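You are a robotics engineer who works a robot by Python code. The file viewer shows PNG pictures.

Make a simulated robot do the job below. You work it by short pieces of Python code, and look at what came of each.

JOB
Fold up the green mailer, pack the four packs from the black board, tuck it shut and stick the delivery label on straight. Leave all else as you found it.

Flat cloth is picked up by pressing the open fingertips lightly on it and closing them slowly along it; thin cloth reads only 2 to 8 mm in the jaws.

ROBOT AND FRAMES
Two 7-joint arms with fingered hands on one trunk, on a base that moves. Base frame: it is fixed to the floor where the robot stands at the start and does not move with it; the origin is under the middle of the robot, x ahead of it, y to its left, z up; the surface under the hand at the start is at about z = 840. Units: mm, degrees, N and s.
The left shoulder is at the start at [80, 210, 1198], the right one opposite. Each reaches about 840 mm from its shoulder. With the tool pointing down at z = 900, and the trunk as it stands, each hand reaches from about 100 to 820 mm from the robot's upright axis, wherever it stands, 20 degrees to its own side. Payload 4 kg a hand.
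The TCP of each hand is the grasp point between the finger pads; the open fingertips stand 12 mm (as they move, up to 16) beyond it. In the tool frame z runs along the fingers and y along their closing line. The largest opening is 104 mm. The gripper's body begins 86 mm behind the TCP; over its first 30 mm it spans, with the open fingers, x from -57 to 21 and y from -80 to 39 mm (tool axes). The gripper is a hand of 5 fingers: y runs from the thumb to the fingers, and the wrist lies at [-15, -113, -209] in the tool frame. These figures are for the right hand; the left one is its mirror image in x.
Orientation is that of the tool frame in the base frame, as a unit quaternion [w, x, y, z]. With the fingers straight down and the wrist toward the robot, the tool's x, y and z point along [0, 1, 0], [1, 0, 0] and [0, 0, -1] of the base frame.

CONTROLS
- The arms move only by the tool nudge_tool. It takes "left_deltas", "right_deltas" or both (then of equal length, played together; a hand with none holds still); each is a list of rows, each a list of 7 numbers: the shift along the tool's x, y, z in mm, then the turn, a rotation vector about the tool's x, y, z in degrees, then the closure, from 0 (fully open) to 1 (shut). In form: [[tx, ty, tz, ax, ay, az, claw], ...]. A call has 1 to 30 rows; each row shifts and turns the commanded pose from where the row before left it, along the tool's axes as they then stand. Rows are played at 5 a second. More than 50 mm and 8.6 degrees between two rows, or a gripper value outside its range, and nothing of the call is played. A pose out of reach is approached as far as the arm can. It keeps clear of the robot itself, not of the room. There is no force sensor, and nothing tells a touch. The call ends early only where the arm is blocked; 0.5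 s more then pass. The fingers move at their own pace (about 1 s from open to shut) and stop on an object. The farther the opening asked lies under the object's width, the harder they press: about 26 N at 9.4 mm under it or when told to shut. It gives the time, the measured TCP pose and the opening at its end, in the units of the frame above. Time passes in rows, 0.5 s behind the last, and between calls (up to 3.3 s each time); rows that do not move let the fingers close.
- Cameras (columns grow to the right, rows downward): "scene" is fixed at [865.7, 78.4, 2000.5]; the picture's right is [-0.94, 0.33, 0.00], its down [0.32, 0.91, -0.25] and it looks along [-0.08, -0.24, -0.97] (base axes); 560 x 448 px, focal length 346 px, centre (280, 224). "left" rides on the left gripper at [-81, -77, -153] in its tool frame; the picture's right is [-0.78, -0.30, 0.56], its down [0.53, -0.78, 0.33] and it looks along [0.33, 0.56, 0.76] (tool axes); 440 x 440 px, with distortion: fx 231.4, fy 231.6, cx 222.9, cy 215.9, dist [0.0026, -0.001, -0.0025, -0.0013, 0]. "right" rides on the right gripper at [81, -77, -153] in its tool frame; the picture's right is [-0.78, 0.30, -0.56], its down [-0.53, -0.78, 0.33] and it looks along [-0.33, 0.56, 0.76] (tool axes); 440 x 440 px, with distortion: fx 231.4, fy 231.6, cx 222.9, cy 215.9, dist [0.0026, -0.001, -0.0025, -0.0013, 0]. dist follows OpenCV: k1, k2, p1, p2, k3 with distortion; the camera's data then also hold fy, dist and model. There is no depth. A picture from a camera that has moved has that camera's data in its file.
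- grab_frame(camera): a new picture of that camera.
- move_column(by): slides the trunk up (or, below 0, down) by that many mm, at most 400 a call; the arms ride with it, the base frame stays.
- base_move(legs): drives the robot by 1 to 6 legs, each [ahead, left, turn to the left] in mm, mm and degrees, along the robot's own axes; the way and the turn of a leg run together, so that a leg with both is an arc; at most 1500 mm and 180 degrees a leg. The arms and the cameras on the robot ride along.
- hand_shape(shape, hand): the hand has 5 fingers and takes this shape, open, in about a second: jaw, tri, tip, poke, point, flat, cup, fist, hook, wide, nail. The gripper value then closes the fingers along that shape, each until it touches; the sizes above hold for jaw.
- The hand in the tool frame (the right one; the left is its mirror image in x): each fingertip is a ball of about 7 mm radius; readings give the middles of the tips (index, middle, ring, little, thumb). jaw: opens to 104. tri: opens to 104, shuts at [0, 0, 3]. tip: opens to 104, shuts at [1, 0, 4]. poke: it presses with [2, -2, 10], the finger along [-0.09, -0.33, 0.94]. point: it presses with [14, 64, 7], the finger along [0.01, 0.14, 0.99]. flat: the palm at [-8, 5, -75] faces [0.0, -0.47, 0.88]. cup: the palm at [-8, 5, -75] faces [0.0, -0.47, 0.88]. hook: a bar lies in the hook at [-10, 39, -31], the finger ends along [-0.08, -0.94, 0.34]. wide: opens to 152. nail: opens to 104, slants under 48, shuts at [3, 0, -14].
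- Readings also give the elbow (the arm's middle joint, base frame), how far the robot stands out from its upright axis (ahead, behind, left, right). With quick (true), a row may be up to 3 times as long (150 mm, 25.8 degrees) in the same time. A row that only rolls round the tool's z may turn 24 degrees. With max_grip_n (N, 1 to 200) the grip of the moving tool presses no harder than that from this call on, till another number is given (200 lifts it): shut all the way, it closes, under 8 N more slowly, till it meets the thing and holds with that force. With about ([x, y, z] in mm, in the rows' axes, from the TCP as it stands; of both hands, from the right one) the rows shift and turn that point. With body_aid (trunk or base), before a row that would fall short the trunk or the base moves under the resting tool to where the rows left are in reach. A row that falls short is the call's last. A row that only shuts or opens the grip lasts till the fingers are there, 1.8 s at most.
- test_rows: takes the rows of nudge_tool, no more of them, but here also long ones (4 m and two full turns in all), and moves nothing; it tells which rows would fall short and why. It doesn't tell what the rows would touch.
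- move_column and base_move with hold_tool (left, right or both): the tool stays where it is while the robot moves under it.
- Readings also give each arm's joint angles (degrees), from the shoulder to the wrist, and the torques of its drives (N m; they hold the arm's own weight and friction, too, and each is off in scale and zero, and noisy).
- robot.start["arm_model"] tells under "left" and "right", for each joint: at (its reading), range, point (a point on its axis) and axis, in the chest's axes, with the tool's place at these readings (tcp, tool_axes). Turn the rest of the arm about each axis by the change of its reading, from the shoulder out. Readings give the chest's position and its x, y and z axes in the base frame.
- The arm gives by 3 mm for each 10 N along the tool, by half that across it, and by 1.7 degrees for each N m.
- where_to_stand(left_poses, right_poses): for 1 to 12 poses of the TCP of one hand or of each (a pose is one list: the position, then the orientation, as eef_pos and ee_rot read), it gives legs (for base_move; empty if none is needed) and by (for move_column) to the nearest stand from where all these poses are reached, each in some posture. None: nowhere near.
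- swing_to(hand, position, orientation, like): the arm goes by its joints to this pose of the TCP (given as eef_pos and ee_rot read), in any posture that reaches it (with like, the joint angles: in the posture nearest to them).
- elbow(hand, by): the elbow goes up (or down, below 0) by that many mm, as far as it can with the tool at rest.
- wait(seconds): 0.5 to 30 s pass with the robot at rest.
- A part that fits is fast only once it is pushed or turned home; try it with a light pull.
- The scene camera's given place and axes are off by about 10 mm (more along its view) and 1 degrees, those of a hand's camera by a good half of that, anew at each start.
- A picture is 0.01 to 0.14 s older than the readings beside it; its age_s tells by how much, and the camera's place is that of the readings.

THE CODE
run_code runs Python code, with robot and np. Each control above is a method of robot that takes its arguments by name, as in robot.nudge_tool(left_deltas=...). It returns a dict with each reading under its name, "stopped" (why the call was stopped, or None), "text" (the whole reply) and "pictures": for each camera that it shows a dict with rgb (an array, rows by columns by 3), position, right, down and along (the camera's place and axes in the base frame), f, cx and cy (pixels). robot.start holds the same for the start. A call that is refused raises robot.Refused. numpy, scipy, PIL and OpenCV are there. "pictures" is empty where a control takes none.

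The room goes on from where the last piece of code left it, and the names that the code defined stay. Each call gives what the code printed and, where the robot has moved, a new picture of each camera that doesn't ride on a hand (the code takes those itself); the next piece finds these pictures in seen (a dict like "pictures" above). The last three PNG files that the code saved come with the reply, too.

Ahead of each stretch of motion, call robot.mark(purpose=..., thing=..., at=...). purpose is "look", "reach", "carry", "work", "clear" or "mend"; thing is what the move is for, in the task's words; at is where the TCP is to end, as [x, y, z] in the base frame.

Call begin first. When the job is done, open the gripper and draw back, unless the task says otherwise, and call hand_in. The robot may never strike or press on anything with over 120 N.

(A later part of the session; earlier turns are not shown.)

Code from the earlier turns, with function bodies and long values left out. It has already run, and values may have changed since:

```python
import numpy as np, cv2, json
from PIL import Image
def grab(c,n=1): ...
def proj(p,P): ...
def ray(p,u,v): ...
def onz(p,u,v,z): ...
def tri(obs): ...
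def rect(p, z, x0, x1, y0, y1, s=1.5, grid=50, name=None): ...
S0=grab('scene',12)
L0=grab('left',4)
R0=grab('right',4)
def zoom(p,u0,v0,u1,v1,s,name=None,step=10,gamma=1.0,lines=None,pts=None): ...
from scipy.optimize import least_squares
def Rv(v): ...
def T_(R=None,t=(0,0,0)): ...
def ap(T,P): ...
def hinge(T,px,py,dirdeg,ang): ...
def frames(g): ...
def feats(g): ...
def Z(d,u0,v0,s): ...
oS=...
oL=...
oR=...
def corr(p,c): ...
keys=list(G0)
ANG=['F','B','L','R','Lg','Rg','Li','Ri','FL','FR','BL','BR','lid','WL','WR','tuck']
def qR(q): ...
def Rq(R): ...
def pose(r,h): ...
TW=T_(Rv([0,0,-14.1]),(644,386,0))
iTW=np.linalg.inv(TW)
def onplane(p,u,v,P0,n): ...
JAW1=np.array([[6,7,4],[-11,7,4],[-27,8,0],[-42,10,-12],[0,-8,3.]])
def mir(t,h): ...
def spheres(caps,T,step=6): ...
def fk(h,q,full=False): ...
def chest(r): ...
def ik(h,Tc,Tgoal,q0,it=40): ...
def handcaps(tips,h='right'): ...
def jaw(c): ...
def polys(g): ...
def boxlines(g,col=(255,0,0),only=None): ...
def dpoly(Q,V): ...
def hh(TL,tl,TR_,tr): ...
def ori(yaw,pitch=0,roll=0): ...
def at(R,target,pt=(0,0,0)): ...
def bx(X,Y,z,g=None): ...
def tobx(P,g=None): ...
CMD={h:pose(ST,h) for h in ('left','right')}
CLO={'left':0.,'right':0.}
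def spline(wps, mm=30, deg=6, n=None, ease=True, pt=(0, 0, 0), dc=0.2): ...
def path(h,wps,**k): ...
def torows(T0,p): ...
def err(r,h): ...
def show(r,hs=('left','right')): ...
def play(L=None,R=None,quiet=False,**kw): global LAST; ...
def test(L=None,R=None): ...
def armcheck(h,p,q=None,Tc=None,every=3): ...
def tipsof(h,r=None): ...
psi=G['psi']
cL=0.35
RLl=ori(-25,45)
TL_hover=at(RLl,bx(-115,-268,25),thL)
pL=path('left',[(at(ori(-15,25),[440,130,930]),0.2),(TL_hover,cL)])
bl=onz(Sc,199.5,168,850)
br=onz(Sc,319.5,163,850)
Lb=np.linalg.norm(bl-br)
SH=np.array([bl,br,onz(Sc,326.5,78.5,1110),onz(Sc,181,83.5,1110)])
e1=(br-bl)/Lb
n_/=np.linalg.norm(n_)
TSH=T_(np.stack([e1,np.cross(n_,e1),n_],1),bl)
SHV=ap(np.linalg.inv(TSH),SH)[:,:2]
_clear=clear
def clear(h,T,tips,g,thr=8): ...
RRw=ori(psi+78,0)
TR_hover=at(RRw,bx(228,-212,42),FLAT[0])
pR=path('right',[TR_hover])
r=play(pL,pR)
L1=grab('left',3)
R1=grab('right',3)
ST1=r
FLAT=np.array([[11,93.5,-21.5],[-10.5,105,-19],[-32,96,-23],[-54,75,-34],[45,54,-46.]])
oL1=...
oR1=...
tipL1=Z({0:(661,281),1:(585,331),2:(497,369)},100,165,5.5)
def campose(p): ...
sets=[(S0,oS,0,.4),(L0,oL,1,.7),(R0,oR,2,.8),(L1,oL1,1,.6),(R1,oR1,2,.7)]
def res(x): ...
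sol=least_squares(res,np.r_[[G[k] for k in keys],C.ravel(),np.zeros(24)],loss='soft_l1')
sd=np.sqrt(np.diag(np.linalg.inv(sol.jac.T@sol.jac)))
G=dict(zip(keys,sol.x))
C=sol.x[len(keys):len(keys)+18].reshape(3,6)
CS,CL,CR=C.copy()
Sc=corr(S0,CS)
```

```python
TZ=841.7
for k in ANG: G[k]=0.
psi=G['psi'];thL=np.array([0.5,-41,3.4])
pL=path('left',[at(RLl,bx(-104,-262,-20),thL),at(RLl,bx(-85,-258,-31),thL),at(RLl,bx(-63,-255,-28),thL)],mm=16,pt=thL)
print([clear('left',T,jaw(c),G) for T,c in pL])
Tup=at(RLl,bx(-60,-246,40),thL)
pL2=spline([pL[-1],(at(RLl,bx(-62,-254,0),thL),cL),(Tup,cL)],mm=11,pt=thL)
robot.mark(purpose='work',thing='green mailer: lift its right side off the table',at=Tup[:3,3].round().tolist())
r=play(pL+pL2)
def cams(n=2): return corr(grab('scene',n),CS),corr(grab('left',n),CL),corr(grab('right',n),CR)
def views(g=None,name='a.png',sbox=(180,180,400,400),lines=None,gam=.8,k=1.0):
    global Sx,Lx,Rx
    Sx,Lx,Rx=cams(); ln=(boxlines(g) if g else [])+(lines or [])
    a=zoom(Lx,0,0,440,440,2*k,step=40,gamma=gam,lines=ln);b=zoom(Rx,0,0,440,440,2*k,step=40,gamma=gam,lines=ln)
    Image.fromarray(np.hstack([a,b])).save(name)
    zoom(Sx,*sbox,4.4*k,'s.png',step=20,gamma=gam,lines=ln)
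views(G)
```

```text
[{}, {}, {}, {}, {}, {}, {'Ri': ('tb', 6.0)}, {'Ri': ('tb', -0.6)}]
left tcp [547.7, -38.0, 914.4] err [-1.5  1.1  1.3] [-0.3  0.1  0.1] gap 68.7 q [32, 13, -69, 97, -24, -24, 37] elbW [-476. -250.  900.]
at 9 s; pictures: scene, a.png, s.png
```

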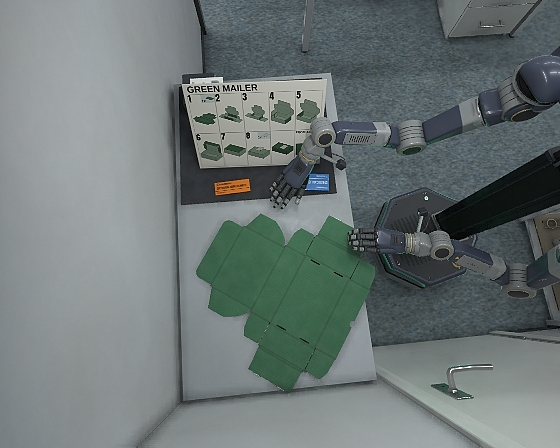

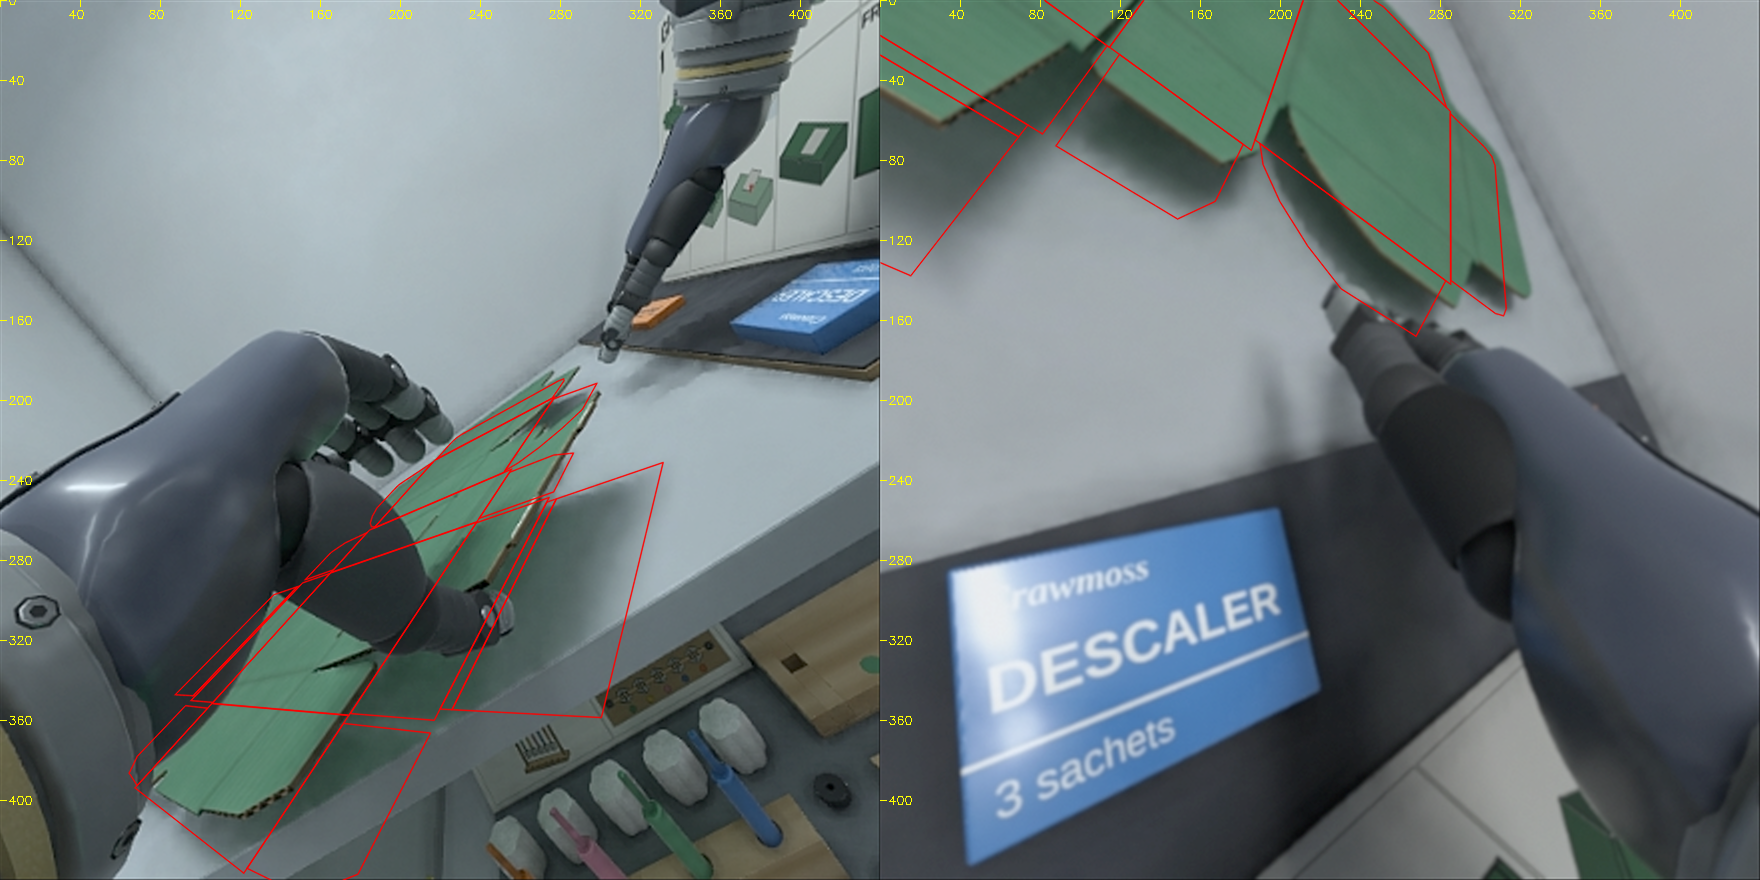

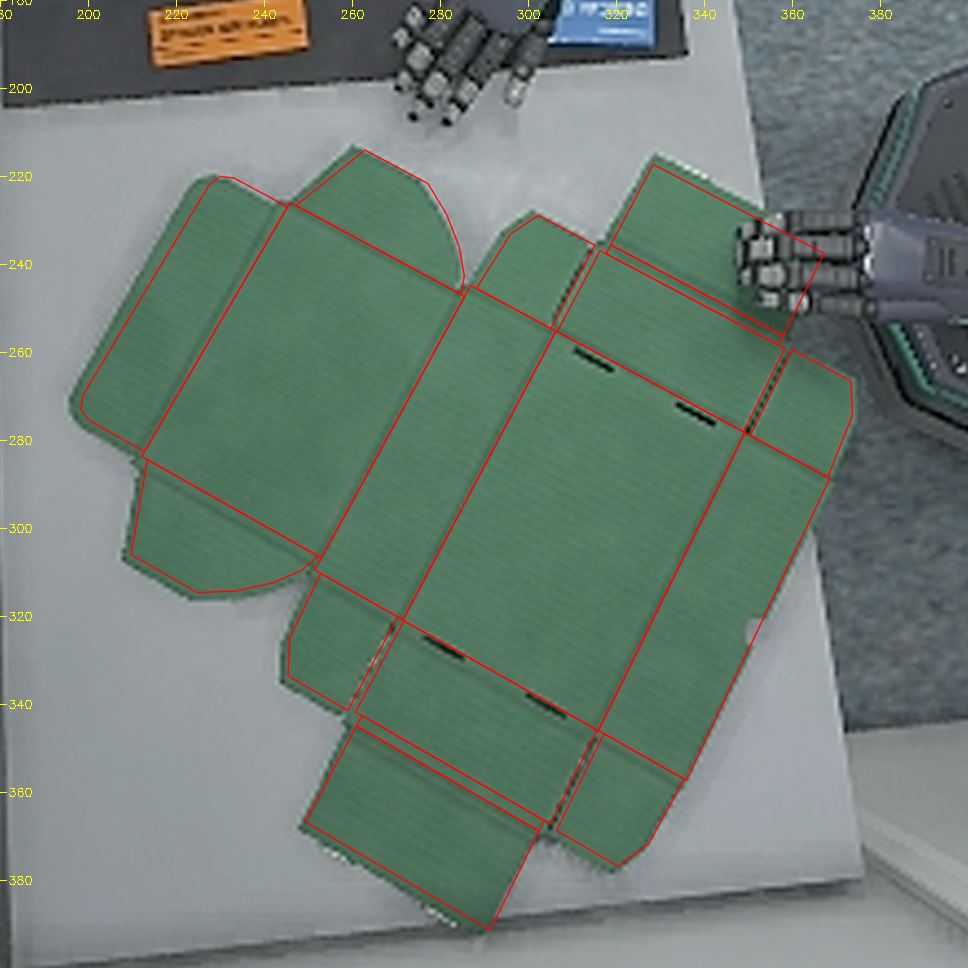

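```python
def fit(g0,free,obs,prior=None,verbose=True):
    # obs: [(cam,{feat:(u,v)}),...]
    sig=np.array([ (prior or {}).get(k,30.) for k in free]);x0=np.array([g0.get(k,0.) for k in free])
    def rs(x):
        g=dict(g0);g.update(zip(free,x));f=feats(g)
        return np.concatenate([((proj(p,f[k])-o[k])/(0.5 if p['f']>300 else 1.0)) for p,o in obs for k in o]+[(x-x0)/sig])
    s=least_squares(rs,x0,loss='soft_l1');g=dict(g0);g.update(zip(free,s.x))
    sd=np.sqrt(np.diag(np.linalg.inv(s.jac.T@s.jac)))
    if verbose: print(' '.join(f'{k}={g[k]:.1f}({d:.1f})' for k,d in zip(free,sd)),'rms',np.sqrt(np.mean(s.fun**2)).round(2))
    return g
g=fit(G,['X','Y','Z','psi','rx','ry','R','Ri','B','lid','WR','BR'],[(Rx,Z(dict(w1R=(575,306),w0R=(495,252),e1BR=(342,162),ioBR=(61,123),lfR=(594,260)),0,0,2)),
 (Sx,Z(dict(w1R=(355,147),w1L=(122,560),ioBL=(299,829),ioBR=(657,155),e1FR=(853,380),e1FL=(615,873),slotBR=(593,360),slotFL=(546,706),slotBL=(443,646),slotFR=(696,413)),180,180,4.4)),
 (Lx,Z(dict(ioBR=(597,391),w1R=(577,367),e1FR=(293,787),ftR=(204,810)),0,0,2))],prior=dict(R=3,Ri=3,B=3,lid=3,WR=2,BR=2))
f=feats(g)
for k in ('w0R','w1R','lfR','lrR','e1BR','e2BR','cBR','ioFR','ioFL'): print(k,tobx(f[k]).round(1))
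gT=g
for yaw,pitch in ((78,0),(78,6)):
  for X,Y in ((205,-150),(205,-135),(195,-135)):
    R_=ori(psi+yaw,pitch);T=at(R_,bx(X,Y,11),FLAT[0]);print(yaw,pitch,X,Y,clear('right',T,FLAT,g,12),tobx(ap(T,FLAT)).round().tolist())
```

```text
X=756.3(0.5) Y=93.7(0.4) Z=862.0(2.1) psi=-47.8(0.1) rx=-4.3(0.5) ry=0.7(0.7) R=4.8(2.0) Ri=1.5(3.5) B=-1.2(2.3) lid=0.4(2.2) WR=-0.1(1.4) BR=0.3(1.6) rms 0.88
w0R [ 225.8 -166.7   28.1]
w1R [ 281.9 -166.4   26.6]
lfR [ 311.6 -101.8   21. ]
lrR [ 158.  -102.6   25.2]
e1BR [ 138.9 -185.8   32.5]
e2BR [ 150.6 -162.5   30.2]
cBR [  84.5 -112.9   28.4]
ioFR [ -67.8 -264.4   56.4]
ioFL [-72.  278.9   0.6]
78 0 205 -150 {'WR': ('f1b', -6.7), 'table': ('f1c', 1.5)} [[205.0, -150.0, 11.0], [228.0, -143.0, 8.0], [248.0, -156.0, 12.0], [265.0, -182.0, 24.0], [164.0, -182.0, 36.0]]
78 0 205 -135 {'WR': ('f0b', -8.0), 'BR': ('tc', 7.6), 'table': ('f1c', 1.5)} [[205.0, -135.0, 11.0], [228.0, -128.0, 8.0], [248.0, -141.0, 12.0], [265.0, -167.0, 24.0], [164.0, -167.0, 36.0]]
78 0 195 -135 {'WR': ('f1b', -8.0), 'BR': ('tc', -0.2), 'table': ('f1c', 1.5)} [[195.0, -135.0, 11.0], [218.0, -128.0, 8.0], [238.0, -141.0, 12.0], [255.0, -167.0, 24.0], [154.0, -167.0, 36.0]]
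78 6 205 -150 {'WR': ('f1b', -5.0), 'table': ('f1c', 2.7)} [[205.0, -150.0, 11.0], [228.0, -143.0, 10.0], [248.0, -157.0, 13.0], [264.0, -183.0, 21.0], [163.0, -184.0, 31.0]]
78 6 205 -135 {'WR': ('f0b', -8.0), 'BR': ('tc', 7.1), 'table': ('f1c', 2.7)} [[205.0, -135.0, 11.0], [228.0, -128.0, 10.0], [248.0, -142.0, 13.0], [264.0, -168.0, 21.0], [163.0, -169.0, 31.0]]
78 6 195 -135 {'WR': ('f1b', -8.0), 'BR': ('tc', -1.9), 'table': ('f1c', 2.7)} [[195.0, -135.0, 11.0], [218.0, -128.0, 10.0], [238.0, -142.0, 13.0], [254.0, -168.0, 21.0], [153.0, -169.0, 31.0]]
at 9 s; pictures: none, as the robot has not moved
```

```python
R_=ori(psi+78,11)
pR=path('right',[at(R_,bx(214,-192,15),FLAT[0]),at(R_,bx(211,-170,11),FLAT[0]),at(R_,bx(210,-143,12),FLAT[0])],mm=12,pt=FLAT[0])
print([clear('right',T,FLAT,gT,4) for T,c in pR])
armcheck('right',pR,every=9)
robot.mark(purpose='reach',thing='green mailer: under the lid wing',at=pR[-1][0][:3,3].round().tolist())
r=play(R=pR)
RLh=ori(-25,18); th1=mir(JAW1[4],'left')
TLh_above=at(RLh,bx(-28,15,45),th1)
pL=path('left',[at(RLl,bx(-62,-250,12),thL),at(RLl,bx(-72,-252,-4),thL),at(RLl,bx(-100,-258,0),thL),at(ori(-25,42),bx(-112,-245,50),thL),(at(ori(-25,30),bx(-80,-130,85),thL),0.7),(TLh_above,1.0)],mm=22,pt=thL)
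armcheck('left',pL,every=6)
print([hh(T,jaw(c),CMD['right'],FLAT)[2] for T,c in pL])
robot.mark(purpose='reach',thing='green mailer: hold its base down',at=TLh_above[:3,3].round().tolist())
r=play(L=pL,max_grip_n=15)
print(r['left_fingertips'],r['right_fingertips'])
views(G)
```

```text
[{}, {}, {}, {}, {'sheet': ('wr', 39.9)}, {}, {'table': ('f1c', 3.7)}, {'WR': ('f1b', -0.5), 'table': ('f1c', 3.8)}, {'WR': ('f1b', -5.5)}, {'WR': ('f1b', -7.4)}]
0 [17, 49, -2, 51, 29, -73, -47] 0.2 elbW [-189. -727.  984.] wrW [ 103. -732. 1056.]
9 [10, 49, 1, 39, 36, -54, -53] 0.1 elbW [-187. -701.  987.] wrW [ 113. -680.  999.]
right tcp [711.5, -214.0, 817.0] err [ 0.  -0.9  2.2] [-0.1 -0.2 -0.1] gap 0.3 q [10, 49, 1, 41, 35, -55, -52] elbW [-192. -701.  986.]
0 [32, 13, -69, 95, -26, -22, 38] 0.0 elbW [-476. -255.  904.] wrW [-210. -378.  971.]
6 [38, 0, -60, 107, 6, -29, -6] 0.0 elbW [-522. -306.  898.] wrW [-245. -346. 1007.]
12 [28, 40, -55, 88, 25, -44, 9] 0.0 elbW [-379. -174.  960.] wrW [-119. -269. 1077.]
18 [20, 58, -53, 51, 52, -38, -11] 0.0 elbW [-307. -157. 1029.] wrW [ -10. -192. 1060.]
19 [19, 59, -53, 47, 55, -37, -14] 0.0 elbW [-300. -160. 1034.] wrW [  -2. -186. 1056.]
[112, 115, 127, 143, 146, 147, 152, 159, 168, 179, 193, 207, 208, 211, 215, 221, 228, 237, 245, 249]
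left tcp [744.9, 119.9, 893.2] err [-2.3 -0.   1.2] [ 0.2 -0.  -0. ] gap 0.2 q [18, 57, -46, 49, 49, -40, -15] elbW [-305. -171. 1023.]
[[-7.4, 5.2, 5.5], [11.3, 2.9, 2.8], [27.3, 3.7, -0.1], [43.1, 4.9, -11.5], [1.2, -1.0, 0.9]] [[10.5, 93.5, -21.0], [-9.9, 106.3, -19.6], [-32.0, 97.1, -24.3], [-54.5, 76.0, -35.9], [40.5, 55.4, -46.8]]
at 17 s; pictures: scene, a.png, s.png
```

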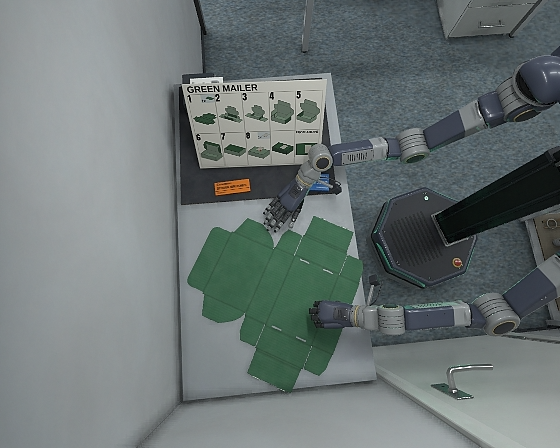

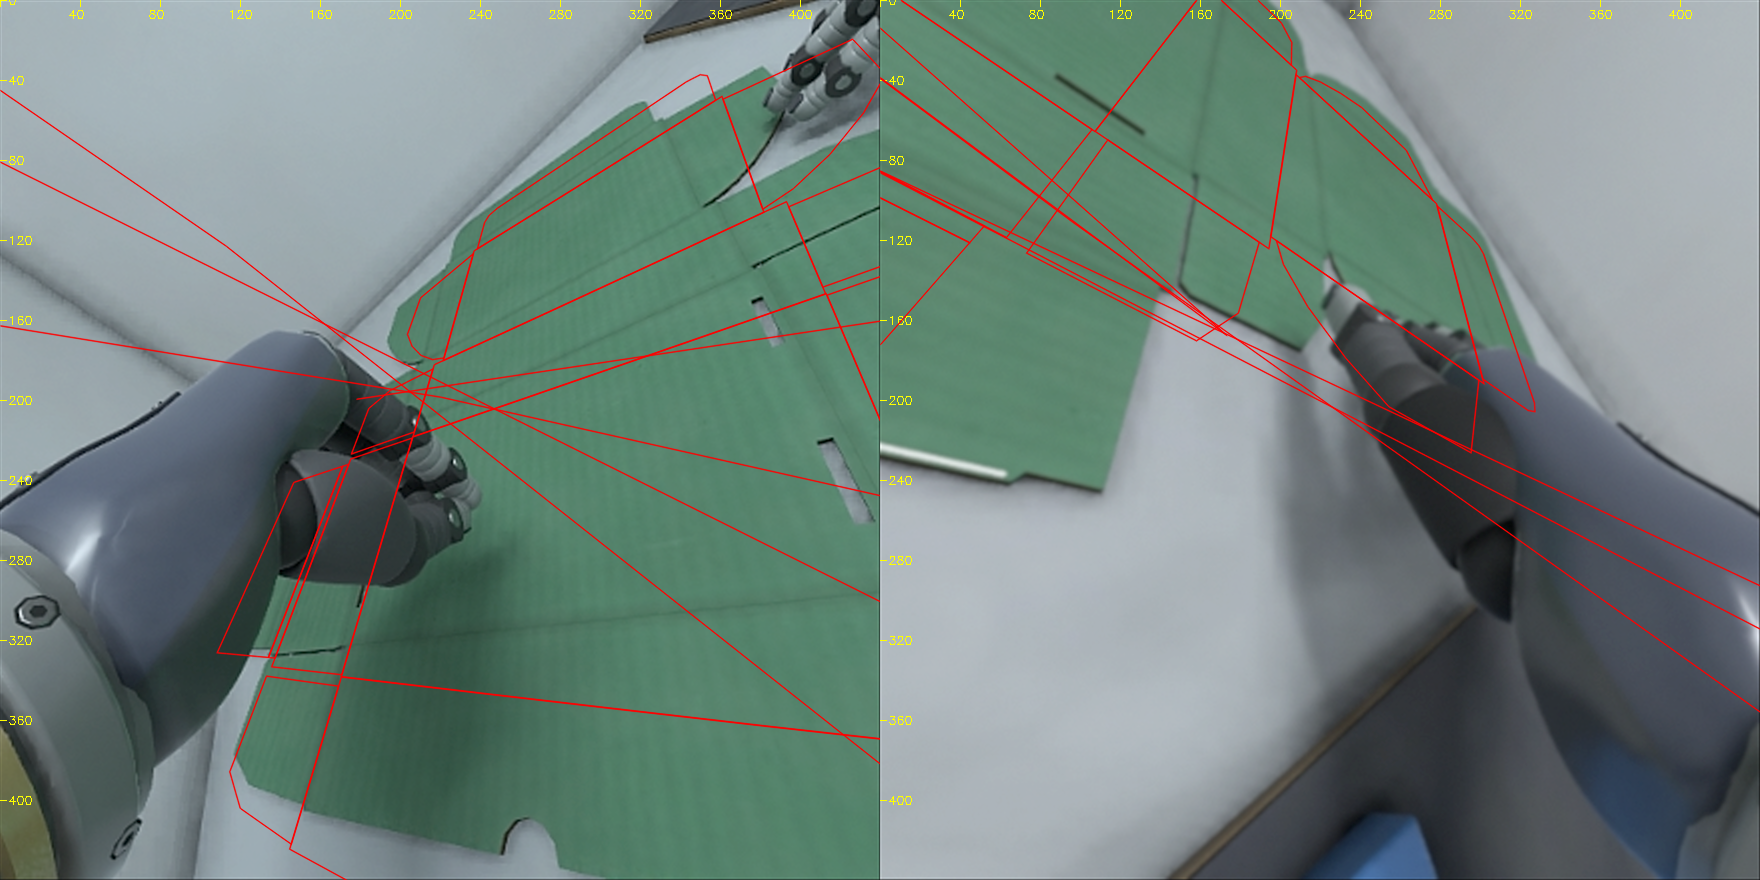

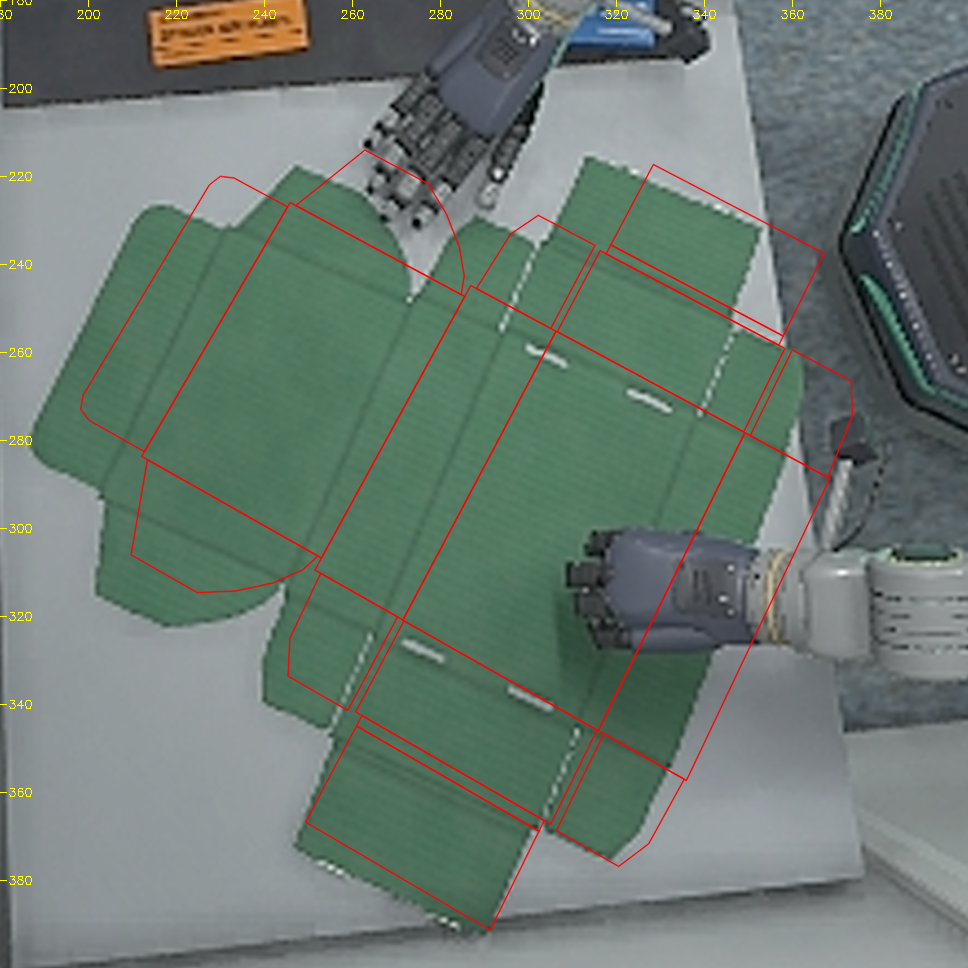

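```python
_proj=proj
def proj(p,P):
    P=np.asarray(P,float);q=_proj(p,P)
    if p.get('dist') is not None:
        d=P-p['position'];z=d@p['along'];r2=((d@p['right'])**2+(d@p['down'])**2)/z**2
        if (r2>5).any():
            p0=dict(p);p0['dist']=None;q=np.where((r2>5)[...,None],_proj(p0,P),q)
    return q
G=fit(G,['X','Y','psi'],[(Sx,Z(dict(w1R=(296,165),w1L=(96,593),ioBL=(295,849),ioBR=(586,156),ioFR=(763,229),e1FL=(613,860),slotBR=(546,356),slotFL=(530,698),slotBL=(423,651),slotFR=(650,400)),180,180,4.4)),
 (Lx,Z(dict(slotBR=(768,322),slotFR=(846,481),nL=(503,853),nR=(559,866),w1R=(764,66)),0,0,2)),(Rx,Z(dict(ioBR=(222,490),e1BR=(420,349)),0,0,2))],prior=dict(X=100,Y=100))
def W(P): return ap(iTW,P).round(1)
print(W([G['X'],G['Y'],TZ]),G['psi']+14.1)
psi=G['psi']
gD=dict(G);gD['X'],gD['Y'],_=ap(TW,[147,-278,0])
f=feats(gD)
for k in ('ioFR','ftR','e1FR','cFR','ioFL','w1R'): print(k,W(f[k]))
print('L now',tobx(CMD['left'][:3,3]).round())
R_=ori(psi+74,24)
for Y in (-205,-135):
    T=at(R_,bx(205,Y,34,gD),FLAT[0]);print(clear('right',T,FLAT,None,40),tobx(ap(T,FLAT),gD).round().tolist(),'cam',W(ap(T,[86,-85,-164])))
print('blue',[W(onz(Sc,u,v,868)) for u,v in ((302.5,172.5),(329,173.5),(329,190.5),(302.5,190))])
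```

```text
X=774.1(0.3) Y=81.9(0.3) psi=-43.1(0.1) rms 0.78
[ 200.3 -263.3  841.7] -28.995366637217884
ioFR [ -50.  -481.3  843.7]
ftR [ -42.8 -310.4  843.7]
e1FR [ -64.  -382.9  843.7]
cFR [  18.7 -344.7  843.7]
ioFL [215.   -3.2 843.7]
w1R [ 304.3 -565.5  843.7]
L now [-46.   9.  50.]
{'table': ('ta', 22.9), 'sheet': ('wr', -4.9)} [[205.0, -205.0, 34.0], [229.0, -200.0, 36.0], [247.0, -215.0, 36.0], [261.0, -244.0, 38.0], [160.0, -240.0, 40.0]] cam [  17.6 -660.   933.3]
{'table': ('ta', 22.9), 'sheet': ('wr', 39.1)} [[205.0, -135.0, 34.0], [229.0, -130.0, 36.0], [247.0, -145.0, 36.0], [261.0, -174.0, 38.0], [160.0, -170.0, 40.0]] cam [  51.6 -598.7  933.3]
blue [array([ 154.3, -689.4,  868. ]), array([  62.9, -677.3,  868. ]), array([  71. , -615.5,  868. ]), array([ 161.4, -625.7,  868. ])]
at 17 s; pictures: none, as the robot has not moved
```

```python
gD['X'],gD['Y'],_=ap(TW,[147,-270,0])
def tilt(g,a):
    g=dict(g);g['rx']=-a;g['Z']=TZ+2+273*np.sin(np.radians(a));return g
gt=tilt(gD,8)
print({k:tobx(v,gD).round().tolist() for k,v in feats(gt).items() if k in('ioFR','w0R','e1BR')})
for yaw,pitch in ((66,15),(68,18),(62,18)):
    R_=ori(psi+yaw,pitch)
    for X,Y in ((190,-200),(215,-135)):
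        T=at(R_,bx(X,Y,22,gD),FLAT[0]);print(yaw,pitch,clear('right',T,FLAT,gt,25),tobx(ap(T,FLAT),gD).round().tolist(),'cam',W(ap(T,[86,-85,-164])))
RLp=ori(-28,62)
for z in (1,75):
    T=at(RLp,bx(-58,-256,z,gD),(0,0,3));print(clear('left',T,jaw(.6),gD if z<5 else None,10),W(T[:3,3]),hh(T,jaw(1),at(ori(psi+66,15),bx(215,-135,22,gD),FLAT[0]),FLAT));armcheck('left',[(T,0)])
```

```text
{'ioFR': [-74.0, -271.0, 78.0], 'e1BR': [134.0, -192.0, 67.0], 'w0R': [221.0, -174.0, 64.0]}
66 15 {'table': ('f0c', 15.0)} [[190.0, -200.0, 22.0], [214.0, -198.0, 23.0], [230.0, -216.0, 24.0], [241.0, -246.0, 29.0], [141.0, -227.0, 35.0]] cam [   4.  -603.1  955.1]
66 15 {'Ri': ('cam', 22.4), 'WR': ('f0b', 11.2), 'BR': ('tc', 24.0), 'table': ('f0c', 15.0)} [[215.0, -135.0, 22.0], [239.0, -133.0, 23.0], [255.0, -151.0, 24.0], [266.0, -181.0, 29.0], [166.0, -162.0, 35.0]] cam [  57.3 -558.4  955.1]
68 18 {'table': ('f0c', 15.0)} [[190.0, -200.0, 22.0], [214.0, -197.0, 23.0], [231.0, -214.0, 24.0], [242.0, -244.0, 28.0], [142.0, -229.0, 33.0]] cam [   2.9 -613.3  944.1]
68 18 {'Ri': ('cam', 21.2), 'WR': ('f0b', 13.4), 'table': ('f0c', 15.0)} [[215.0, -135.0, 22.0], [239.0, -132.0, 23.0], [256.0, -149.0, 24.0], [267.0, -179.0, 28.0], [167.0, -164.0, 33.0]] cam [  56.3 -568.6  944.1]
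62 18 {'table': ('f0c', 15.0)} [[190.0, -200.0, 22.0], [214.0, -200.0, 23.0], [229.0, -218.0, 24.0], [237.0, -249.0, 28.0], [139.0, -224.0, 33.0]] cam [  -3.9 -590.6  944.1]
62 18 {'Ri': ('cam', 9.2), 'WR': ('f0b', 13.3), 'BR': ('tc', 24.2), 'table': ('f0c', 15.0)} [[215.0, -135.0, 22.0], [239.0, -135.0, 23.0], [254.0, -153.0, 24.0], [262.0, -184.0, 28.0], [164.0, -159.0, 33.0]] cam [  49.5 -545.9  944.1]
{} [ -30.4 -465.2  844.1] ('f0b', 'cam', 124)
0 [73, 8, -116, 78, 37, 28, -29] 0.2 elbW [-518. -255.  903.] wrW [-258. -394.  842.]
{} [ -30.4 -465.2  918.1] ('f0c', 'cam', 95)
0 [-6, -4, -25, 93, 16, 10, -18] 0.3 elbW [-545. -306.  901.] wrW [-258. -394.  916.]
at 17 s; pictures: none, as the robot has not moved
```

```python
ixL=np.array([-7.4,5.2,5.5])
RRu=ori(psi+68,18)
pR=path('right',[at(ori(psi+72,14),bx(200,-215,30),FLAT[0]),at(RRu,bx(190,-205,26,gD),FLAT[0])],mm=16,pt=FLAT[0])
print([clear('right',T,FLAT,G,4) for T,c in pR])
P0=bx(-40,5,6.0)
pL=path('left',[at(RLh,P0+[0,0,14],ixL),at(RLh,P0,ixL)],n=len(pR),pt=ixL)
robot.mark(purpose='mend',thing='green mailer: draw the blank back to the table edge',at=pL[-1][0][:3,3].round().tolist())
r=play(pL,pR)
print(r['left_fingertips'],r['left_joint torques'],tobx(ap(pose(r,'left'),r['left_fingertips'])).round(1))
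```

```text
[{}, {}, {}, {'sheet': ('wr', 32.8)}, {'sheet': ('wr', 29.6)}, {'sheet': ('wr', 26.9)}, {'sheet': ('wr', 29.2)}, {'sheet': ('wr', 36.4)}, {}]
left tcp [744.3, 122.5, 854.1] err [-1.1  0.1  2.8] [-0.  -0.2 -0.1] gap 0.2 q [16, 54, -45, 44, 52, -35, -21] elbW [-309. -173. 1009.]
right tcp [649.7, -237.4, 817.3] err [ 0.2 -1.6 -1.1] [ 0.  -0.2  0.1] gap 0.3 q [13, 31, 4, 66, 39, -56, -52] elbW [-266. -710.  932.]
[[-7.4, 5.2, 5.5], [11.3, 2.9, 2.8], [27.3, 3.7, -0.1], [43.1, 4.9, -11.5], [-0.2, -0.6, 1.0]] [-0.6, 12.83, 3.08, 3.23, -0.11, 0.53, -0.05] [[-40.9   4.3   8.8]
 [-49.5  21.2  10.7]
 [-54.6  36.3  13.7]
 [-61.8  50.6  24.9]
 [-49.7   9.   11.3]]
at 20 s; pictures: scene
```

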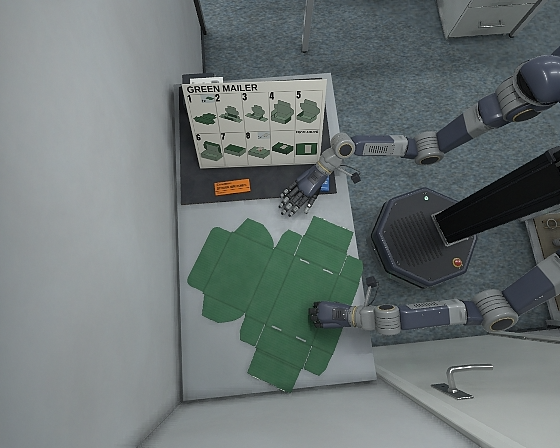

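```python
d=np.array([gD['X']-G['X'],gD['Y']-G['Y'],0])
def sh(h,d): return T_(None,d)@CMD[h]
pL=[(sh('left',[0,0,-2]),1.0)];pL+=spline([pL[0],(sh('left',d+[0,0,-2]),1.0)],mm=12)
robot.mark(purpose='mend',thing='green mailer: draw the blank back to the table edge',at=pL[-1][0][:3,3].round().tolist())
r=play(pL)
print(r['left_joint torques'],tobx(ap(pose(r,'left'),r['left_fingertips'])).round(1)[:,2])
views(gD,k=.8)
```

```text
left tcp [690.9, 127.6, 853.2] err [-1.2 -1.2  3.9] [ 0.1 -0.4 -0. ] gap 0.2 q [26, 44, -48, 63, 42, -40, -13] elbW [-360. -167.  973.]
[-0.21, 10.26, 2.72, 2.81, -0.02, -0.06, -0.11] [ 8.   9.2 12.  24.5 10.4]
at 22 s; pictures: scene, a.png, s.png
```

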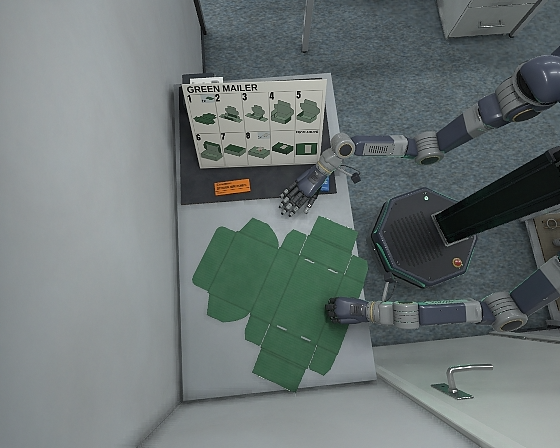

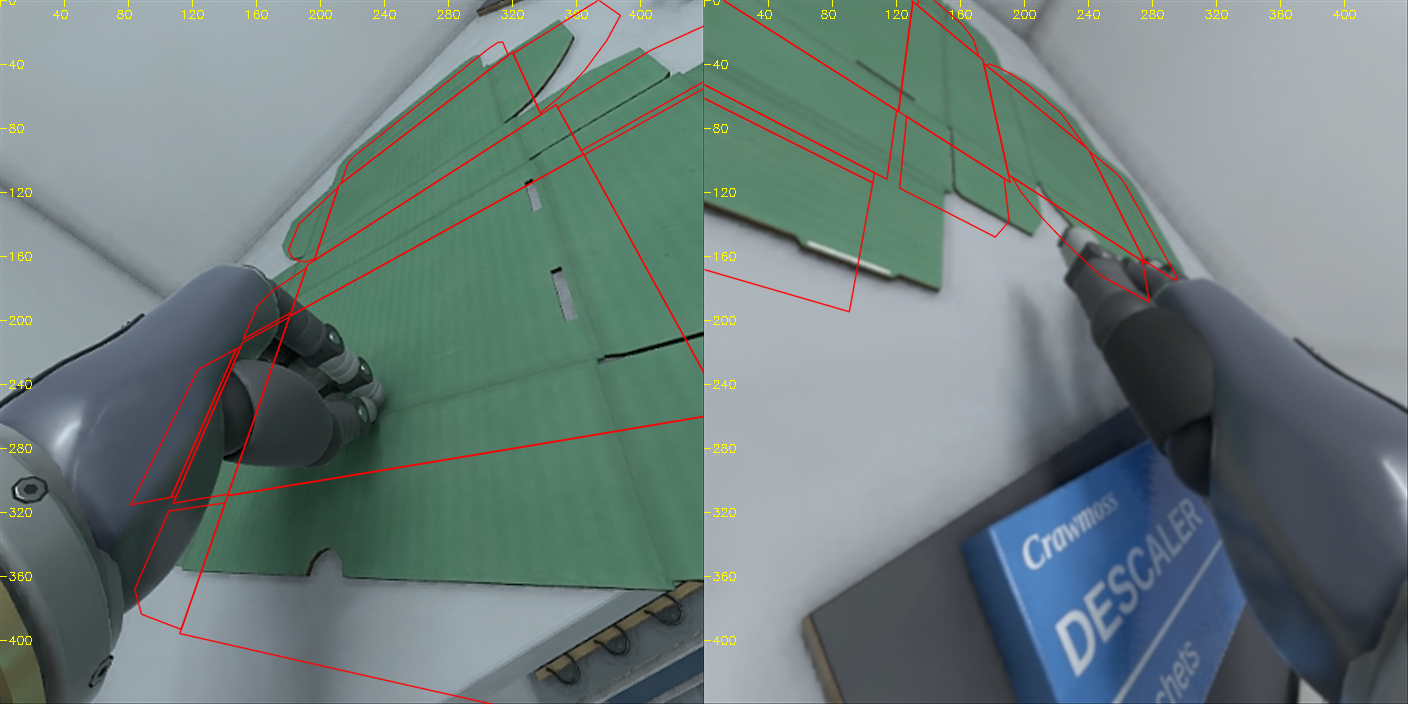

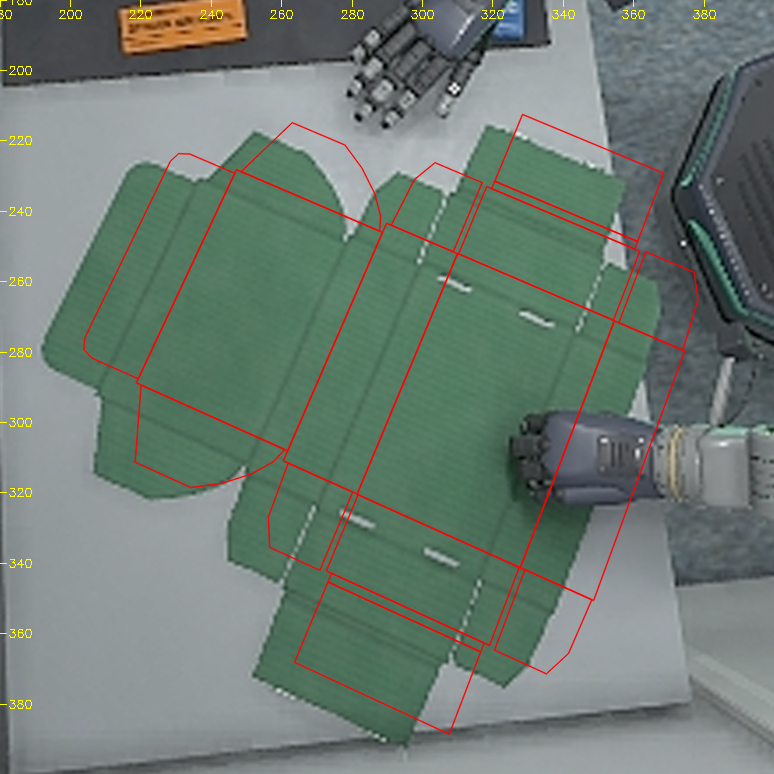

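```python
s_=3.52
G=fit(G,['X','Y','psi'],[(Sx,Z(dict(w1R=(254,131),w1L=(94,472),ioBL=(253,676),ioBR=(487,125),ioFR=(626,182),e1FL=(505,686),slotBR=(455,283),slotFL=(441,556),slotBL=(357,519),slotFR=(536,318)),180,180,s_)),
 (Lx,Z(dict(slotBR=(533,196),slotFR=(564,294),nL=(308,574),nR=(343,576)),0,0,1.6)),(Rx,Z(dict(ioBR=(236,290),e1BR=(329,234)),0,0,1.6))],prior=dict(X=100,Y=100))
print(W([G['X'],G['Y'],TZ]),G['psi']+14.1);psi=G['psi']
mL=mir(FLAT[1],'left')
RLf=ori(-25,4)
Tn=at(RLf,bx(-5,15,48),mL);print(tobx(Tn[:3,3]),tobx(CMD['left'][:3,3]))
pL=path('left',[sh('left',[0,0,12]),T_(RLf,Tn[:3,3]+[0,0,8])],mm=20)
print(clear('left',pL[-1][0],jaw(0),G,20))
robot.mark(purpose='mend',thing='green mailer: draw the blank back to the table edge',at=Tn[:3,3].round().tolist())
```

```text
X=758.1(0.4) Y=86.0(0.3) psi=-43.1(0.1) rms 0.78
[ 183.8 -263.1  841.7] -28.967288529025808
[-100.06316972  -27.05594808   21.7218533 ] [-77.4636434  -13.83553526   7.62392247]
{'F': ('tc', 15.5), 'table': ('tc', 16.5)}
at 22 s; pictures: none, as the robot has not moved
```

```python
RLf=ori(-25,2)
pL=path('left',[T_(RLf,CMD['left'][:3,3]+[-8,4,22])],mm=14)
r=play(pL,quiet=True)
r=robot.hand_shape(shape='flat',hand='left');CLO['left']=0.;LAST=r
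print(r['left_fingertips'],r['left_finger_gap'])
p=ap(CMD['left'],mL);print(tobx(p))
p1=p.copy();p1[2]=TZ+9-5.5
d=ap(TW,[147,-270,0])-[G['X'],G['Y'],0];print(d)
pL=path('left',[at(RLf,p1+[0,0,12],mL),at(RLf,p1,mL)],mm=14,pt=mL)
pL+=spline([pL[-1],(at(RLf,p1+d,mL),0)],mm=10)
r=play(pL)
print(r['left_fingertips'],r['left_joint torques'],tobx(ap(pose(r,'left'),r['left_fingertips'])).round(1)[:,2])
views(gD,k=.8)
```

```text
[[-11.5, 93.2, -19.2], [12.0, 103.6, -16.2], [32.8, 94.2, -19.0], [57.1, 69.2, -30.0], [-43.3, 54.5, -45.9]] 0.2
[ 9.83566236 25.94465085 52.27679534]
[-37.35118178   2.29430432   0.        ]
left tcp [644.4, 136.1, 824.9] err [-2.4  1.   2.4] [-0.2 -0.2 -0. ] gap 0.2 q [25, 47, -52, 64, 39, -57, -6] elbW [-354. -164.  984.]
[[-10.9, 93.4, -21.8], [10.0, 106.4, -20.1], [33.0, 98.6, -24.7], [54.4, 74.7, -35.2], [-40.7, 56.9, -46.6]] [-0.4, 11.52, 4.24, 4.14, -0.08, 0.48, -0.06] [ 8.7  7.5 11.7 21.2 32.1]
at 27 s; pictures: scene, a.png, s.png
```

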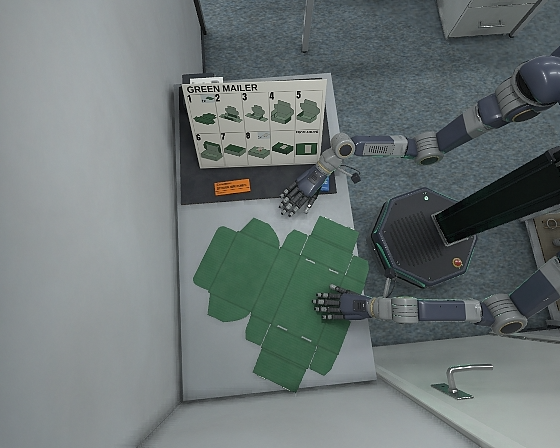

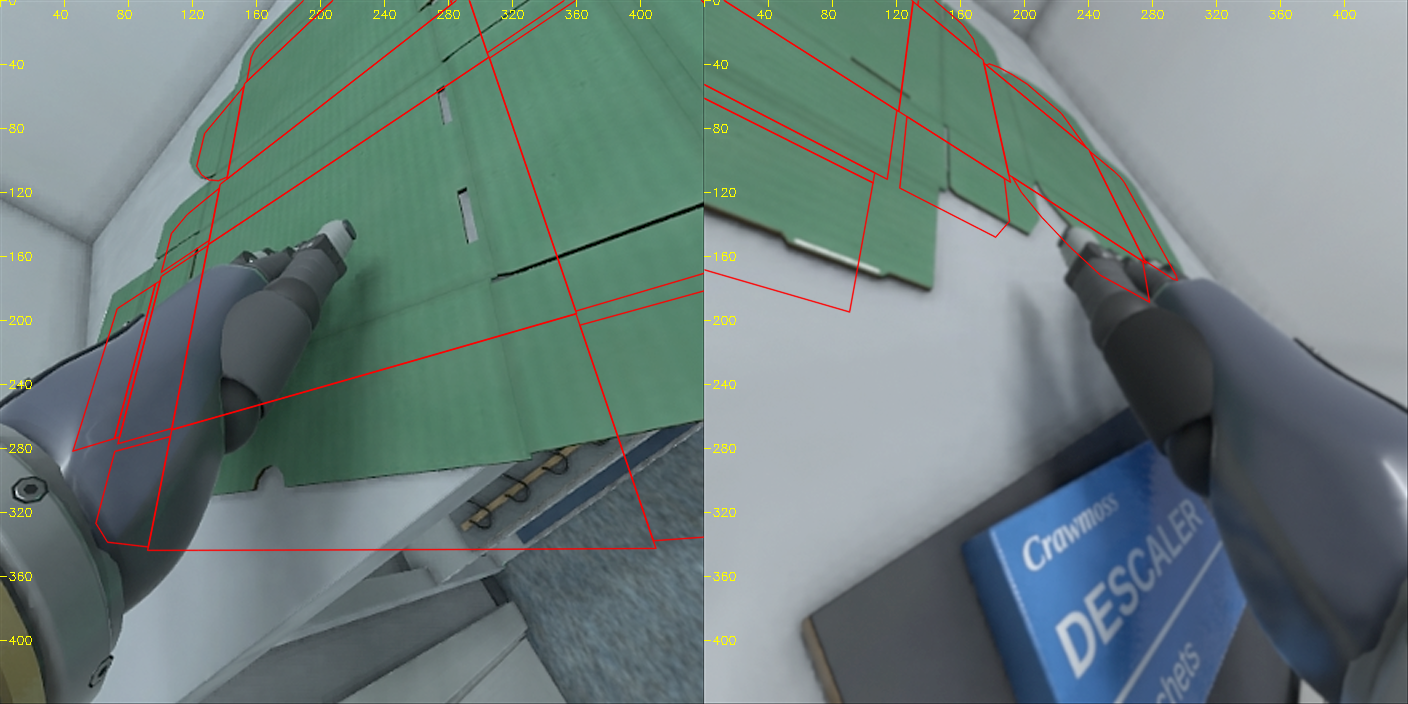

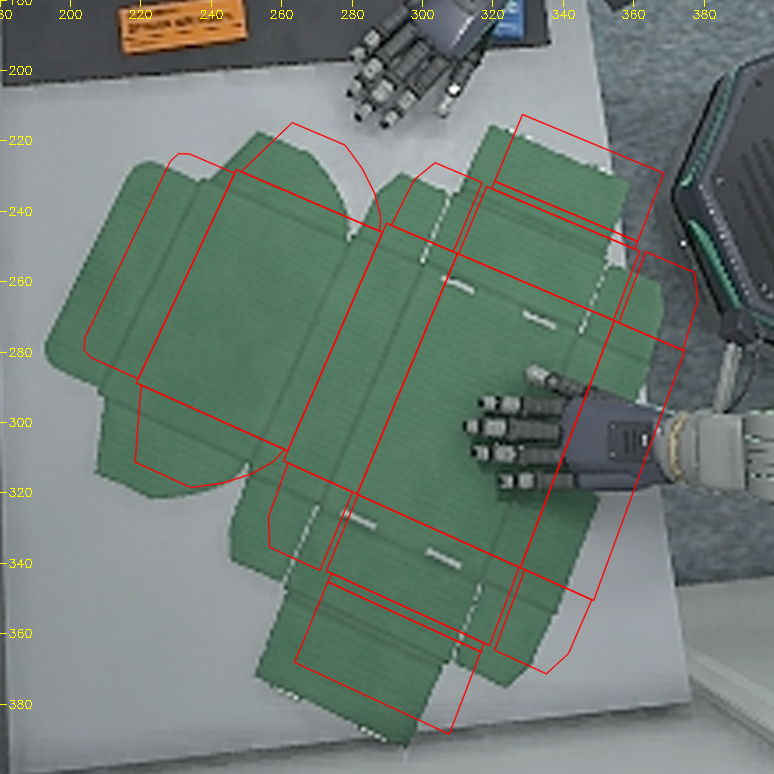

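```python
def tq(h,n=6):
    rs=[robot.grab_frame(camera='scene') for i in range(n)]
    if h+'_joint torques' not in rs[0]: return None
    a=np.array([r[h+'_joint torques'] for r in rs]);return a.mean(0).round(2),a.std(0).round(2)
print(tq('left'))
r=play([(sh('left',[0,0,-2.5]),0),(sh('left',[0,0,-5]),0)])
print(r['left_fingertips'],r['left_joint torques'],tobx(ap(pose(r,'left'),r['left_fingertips'])).round(1)[:,2]);print(tq('left'))
```

```text
None
left tcp [644.7, 135.4, 820.1] err [-2.1  0.3  2.6] [-0.5 -0.8 -0. ] gap 0.2 q [25, 46, -52, 64, 39, -56, -6] elbW [-355. -165.  980.]
[[-11.8, 95.7, -22.5], [10.9, 107.6, -22.0], [33.0, 98.6, -24.7], [54.4, 74.7, -35.2], [-39.6, 57.6, -47.0]] [-0.29, 10.03, 3.26, 3.02, -0.12, 0.28, -0.06] [ 5.8  5.8  8.  17.3 28.3]
None
at 28 s; pictures: scene
```

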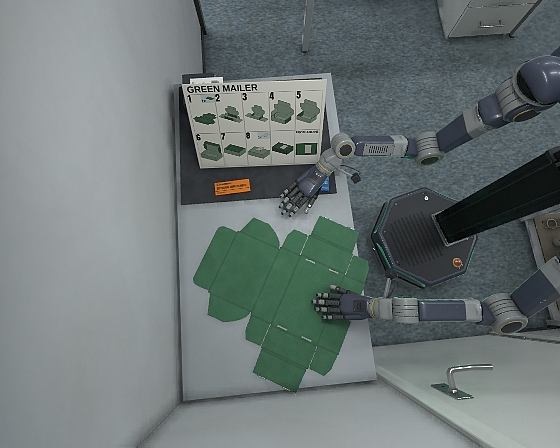

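```python
pL=[(sh('left',[0,0,-3]),0.)];pL+=spline([pL[0],(sh('left',[-34,2,-3]),0.)],mm=9)
r=play(pL)
print(r['left_fingertips'],r['left_joint torques'],tobx(ap(pose(r,'left'),r['left_fingertips'])).round(1)[:,2])
views(gD,k=.8)
```

```text
left tcp [613.2, 136.2, 819.3] err [ 0.4 -0.9  4.8] [-0.4 -1.4  0.3] gap 96.0 q [30, 40, -53, 74, 34, -58, -5] elbW [-384. -168.  958.]
[[-11.2, 96.5, -24.9], [10.9, 107.6, -22.0], [33.0, 98.6, -24.7], [54.4, 74.7, -35.2], [-39.6, 57.6, -47.0]] [-0.54, 7.31, 1.47, 2.34, 0.07, -0.52, -0.1] [ 8.2  6.   8.3 17.4 27.8]
at 30 s; pictures: scene, a.png, s.png
```

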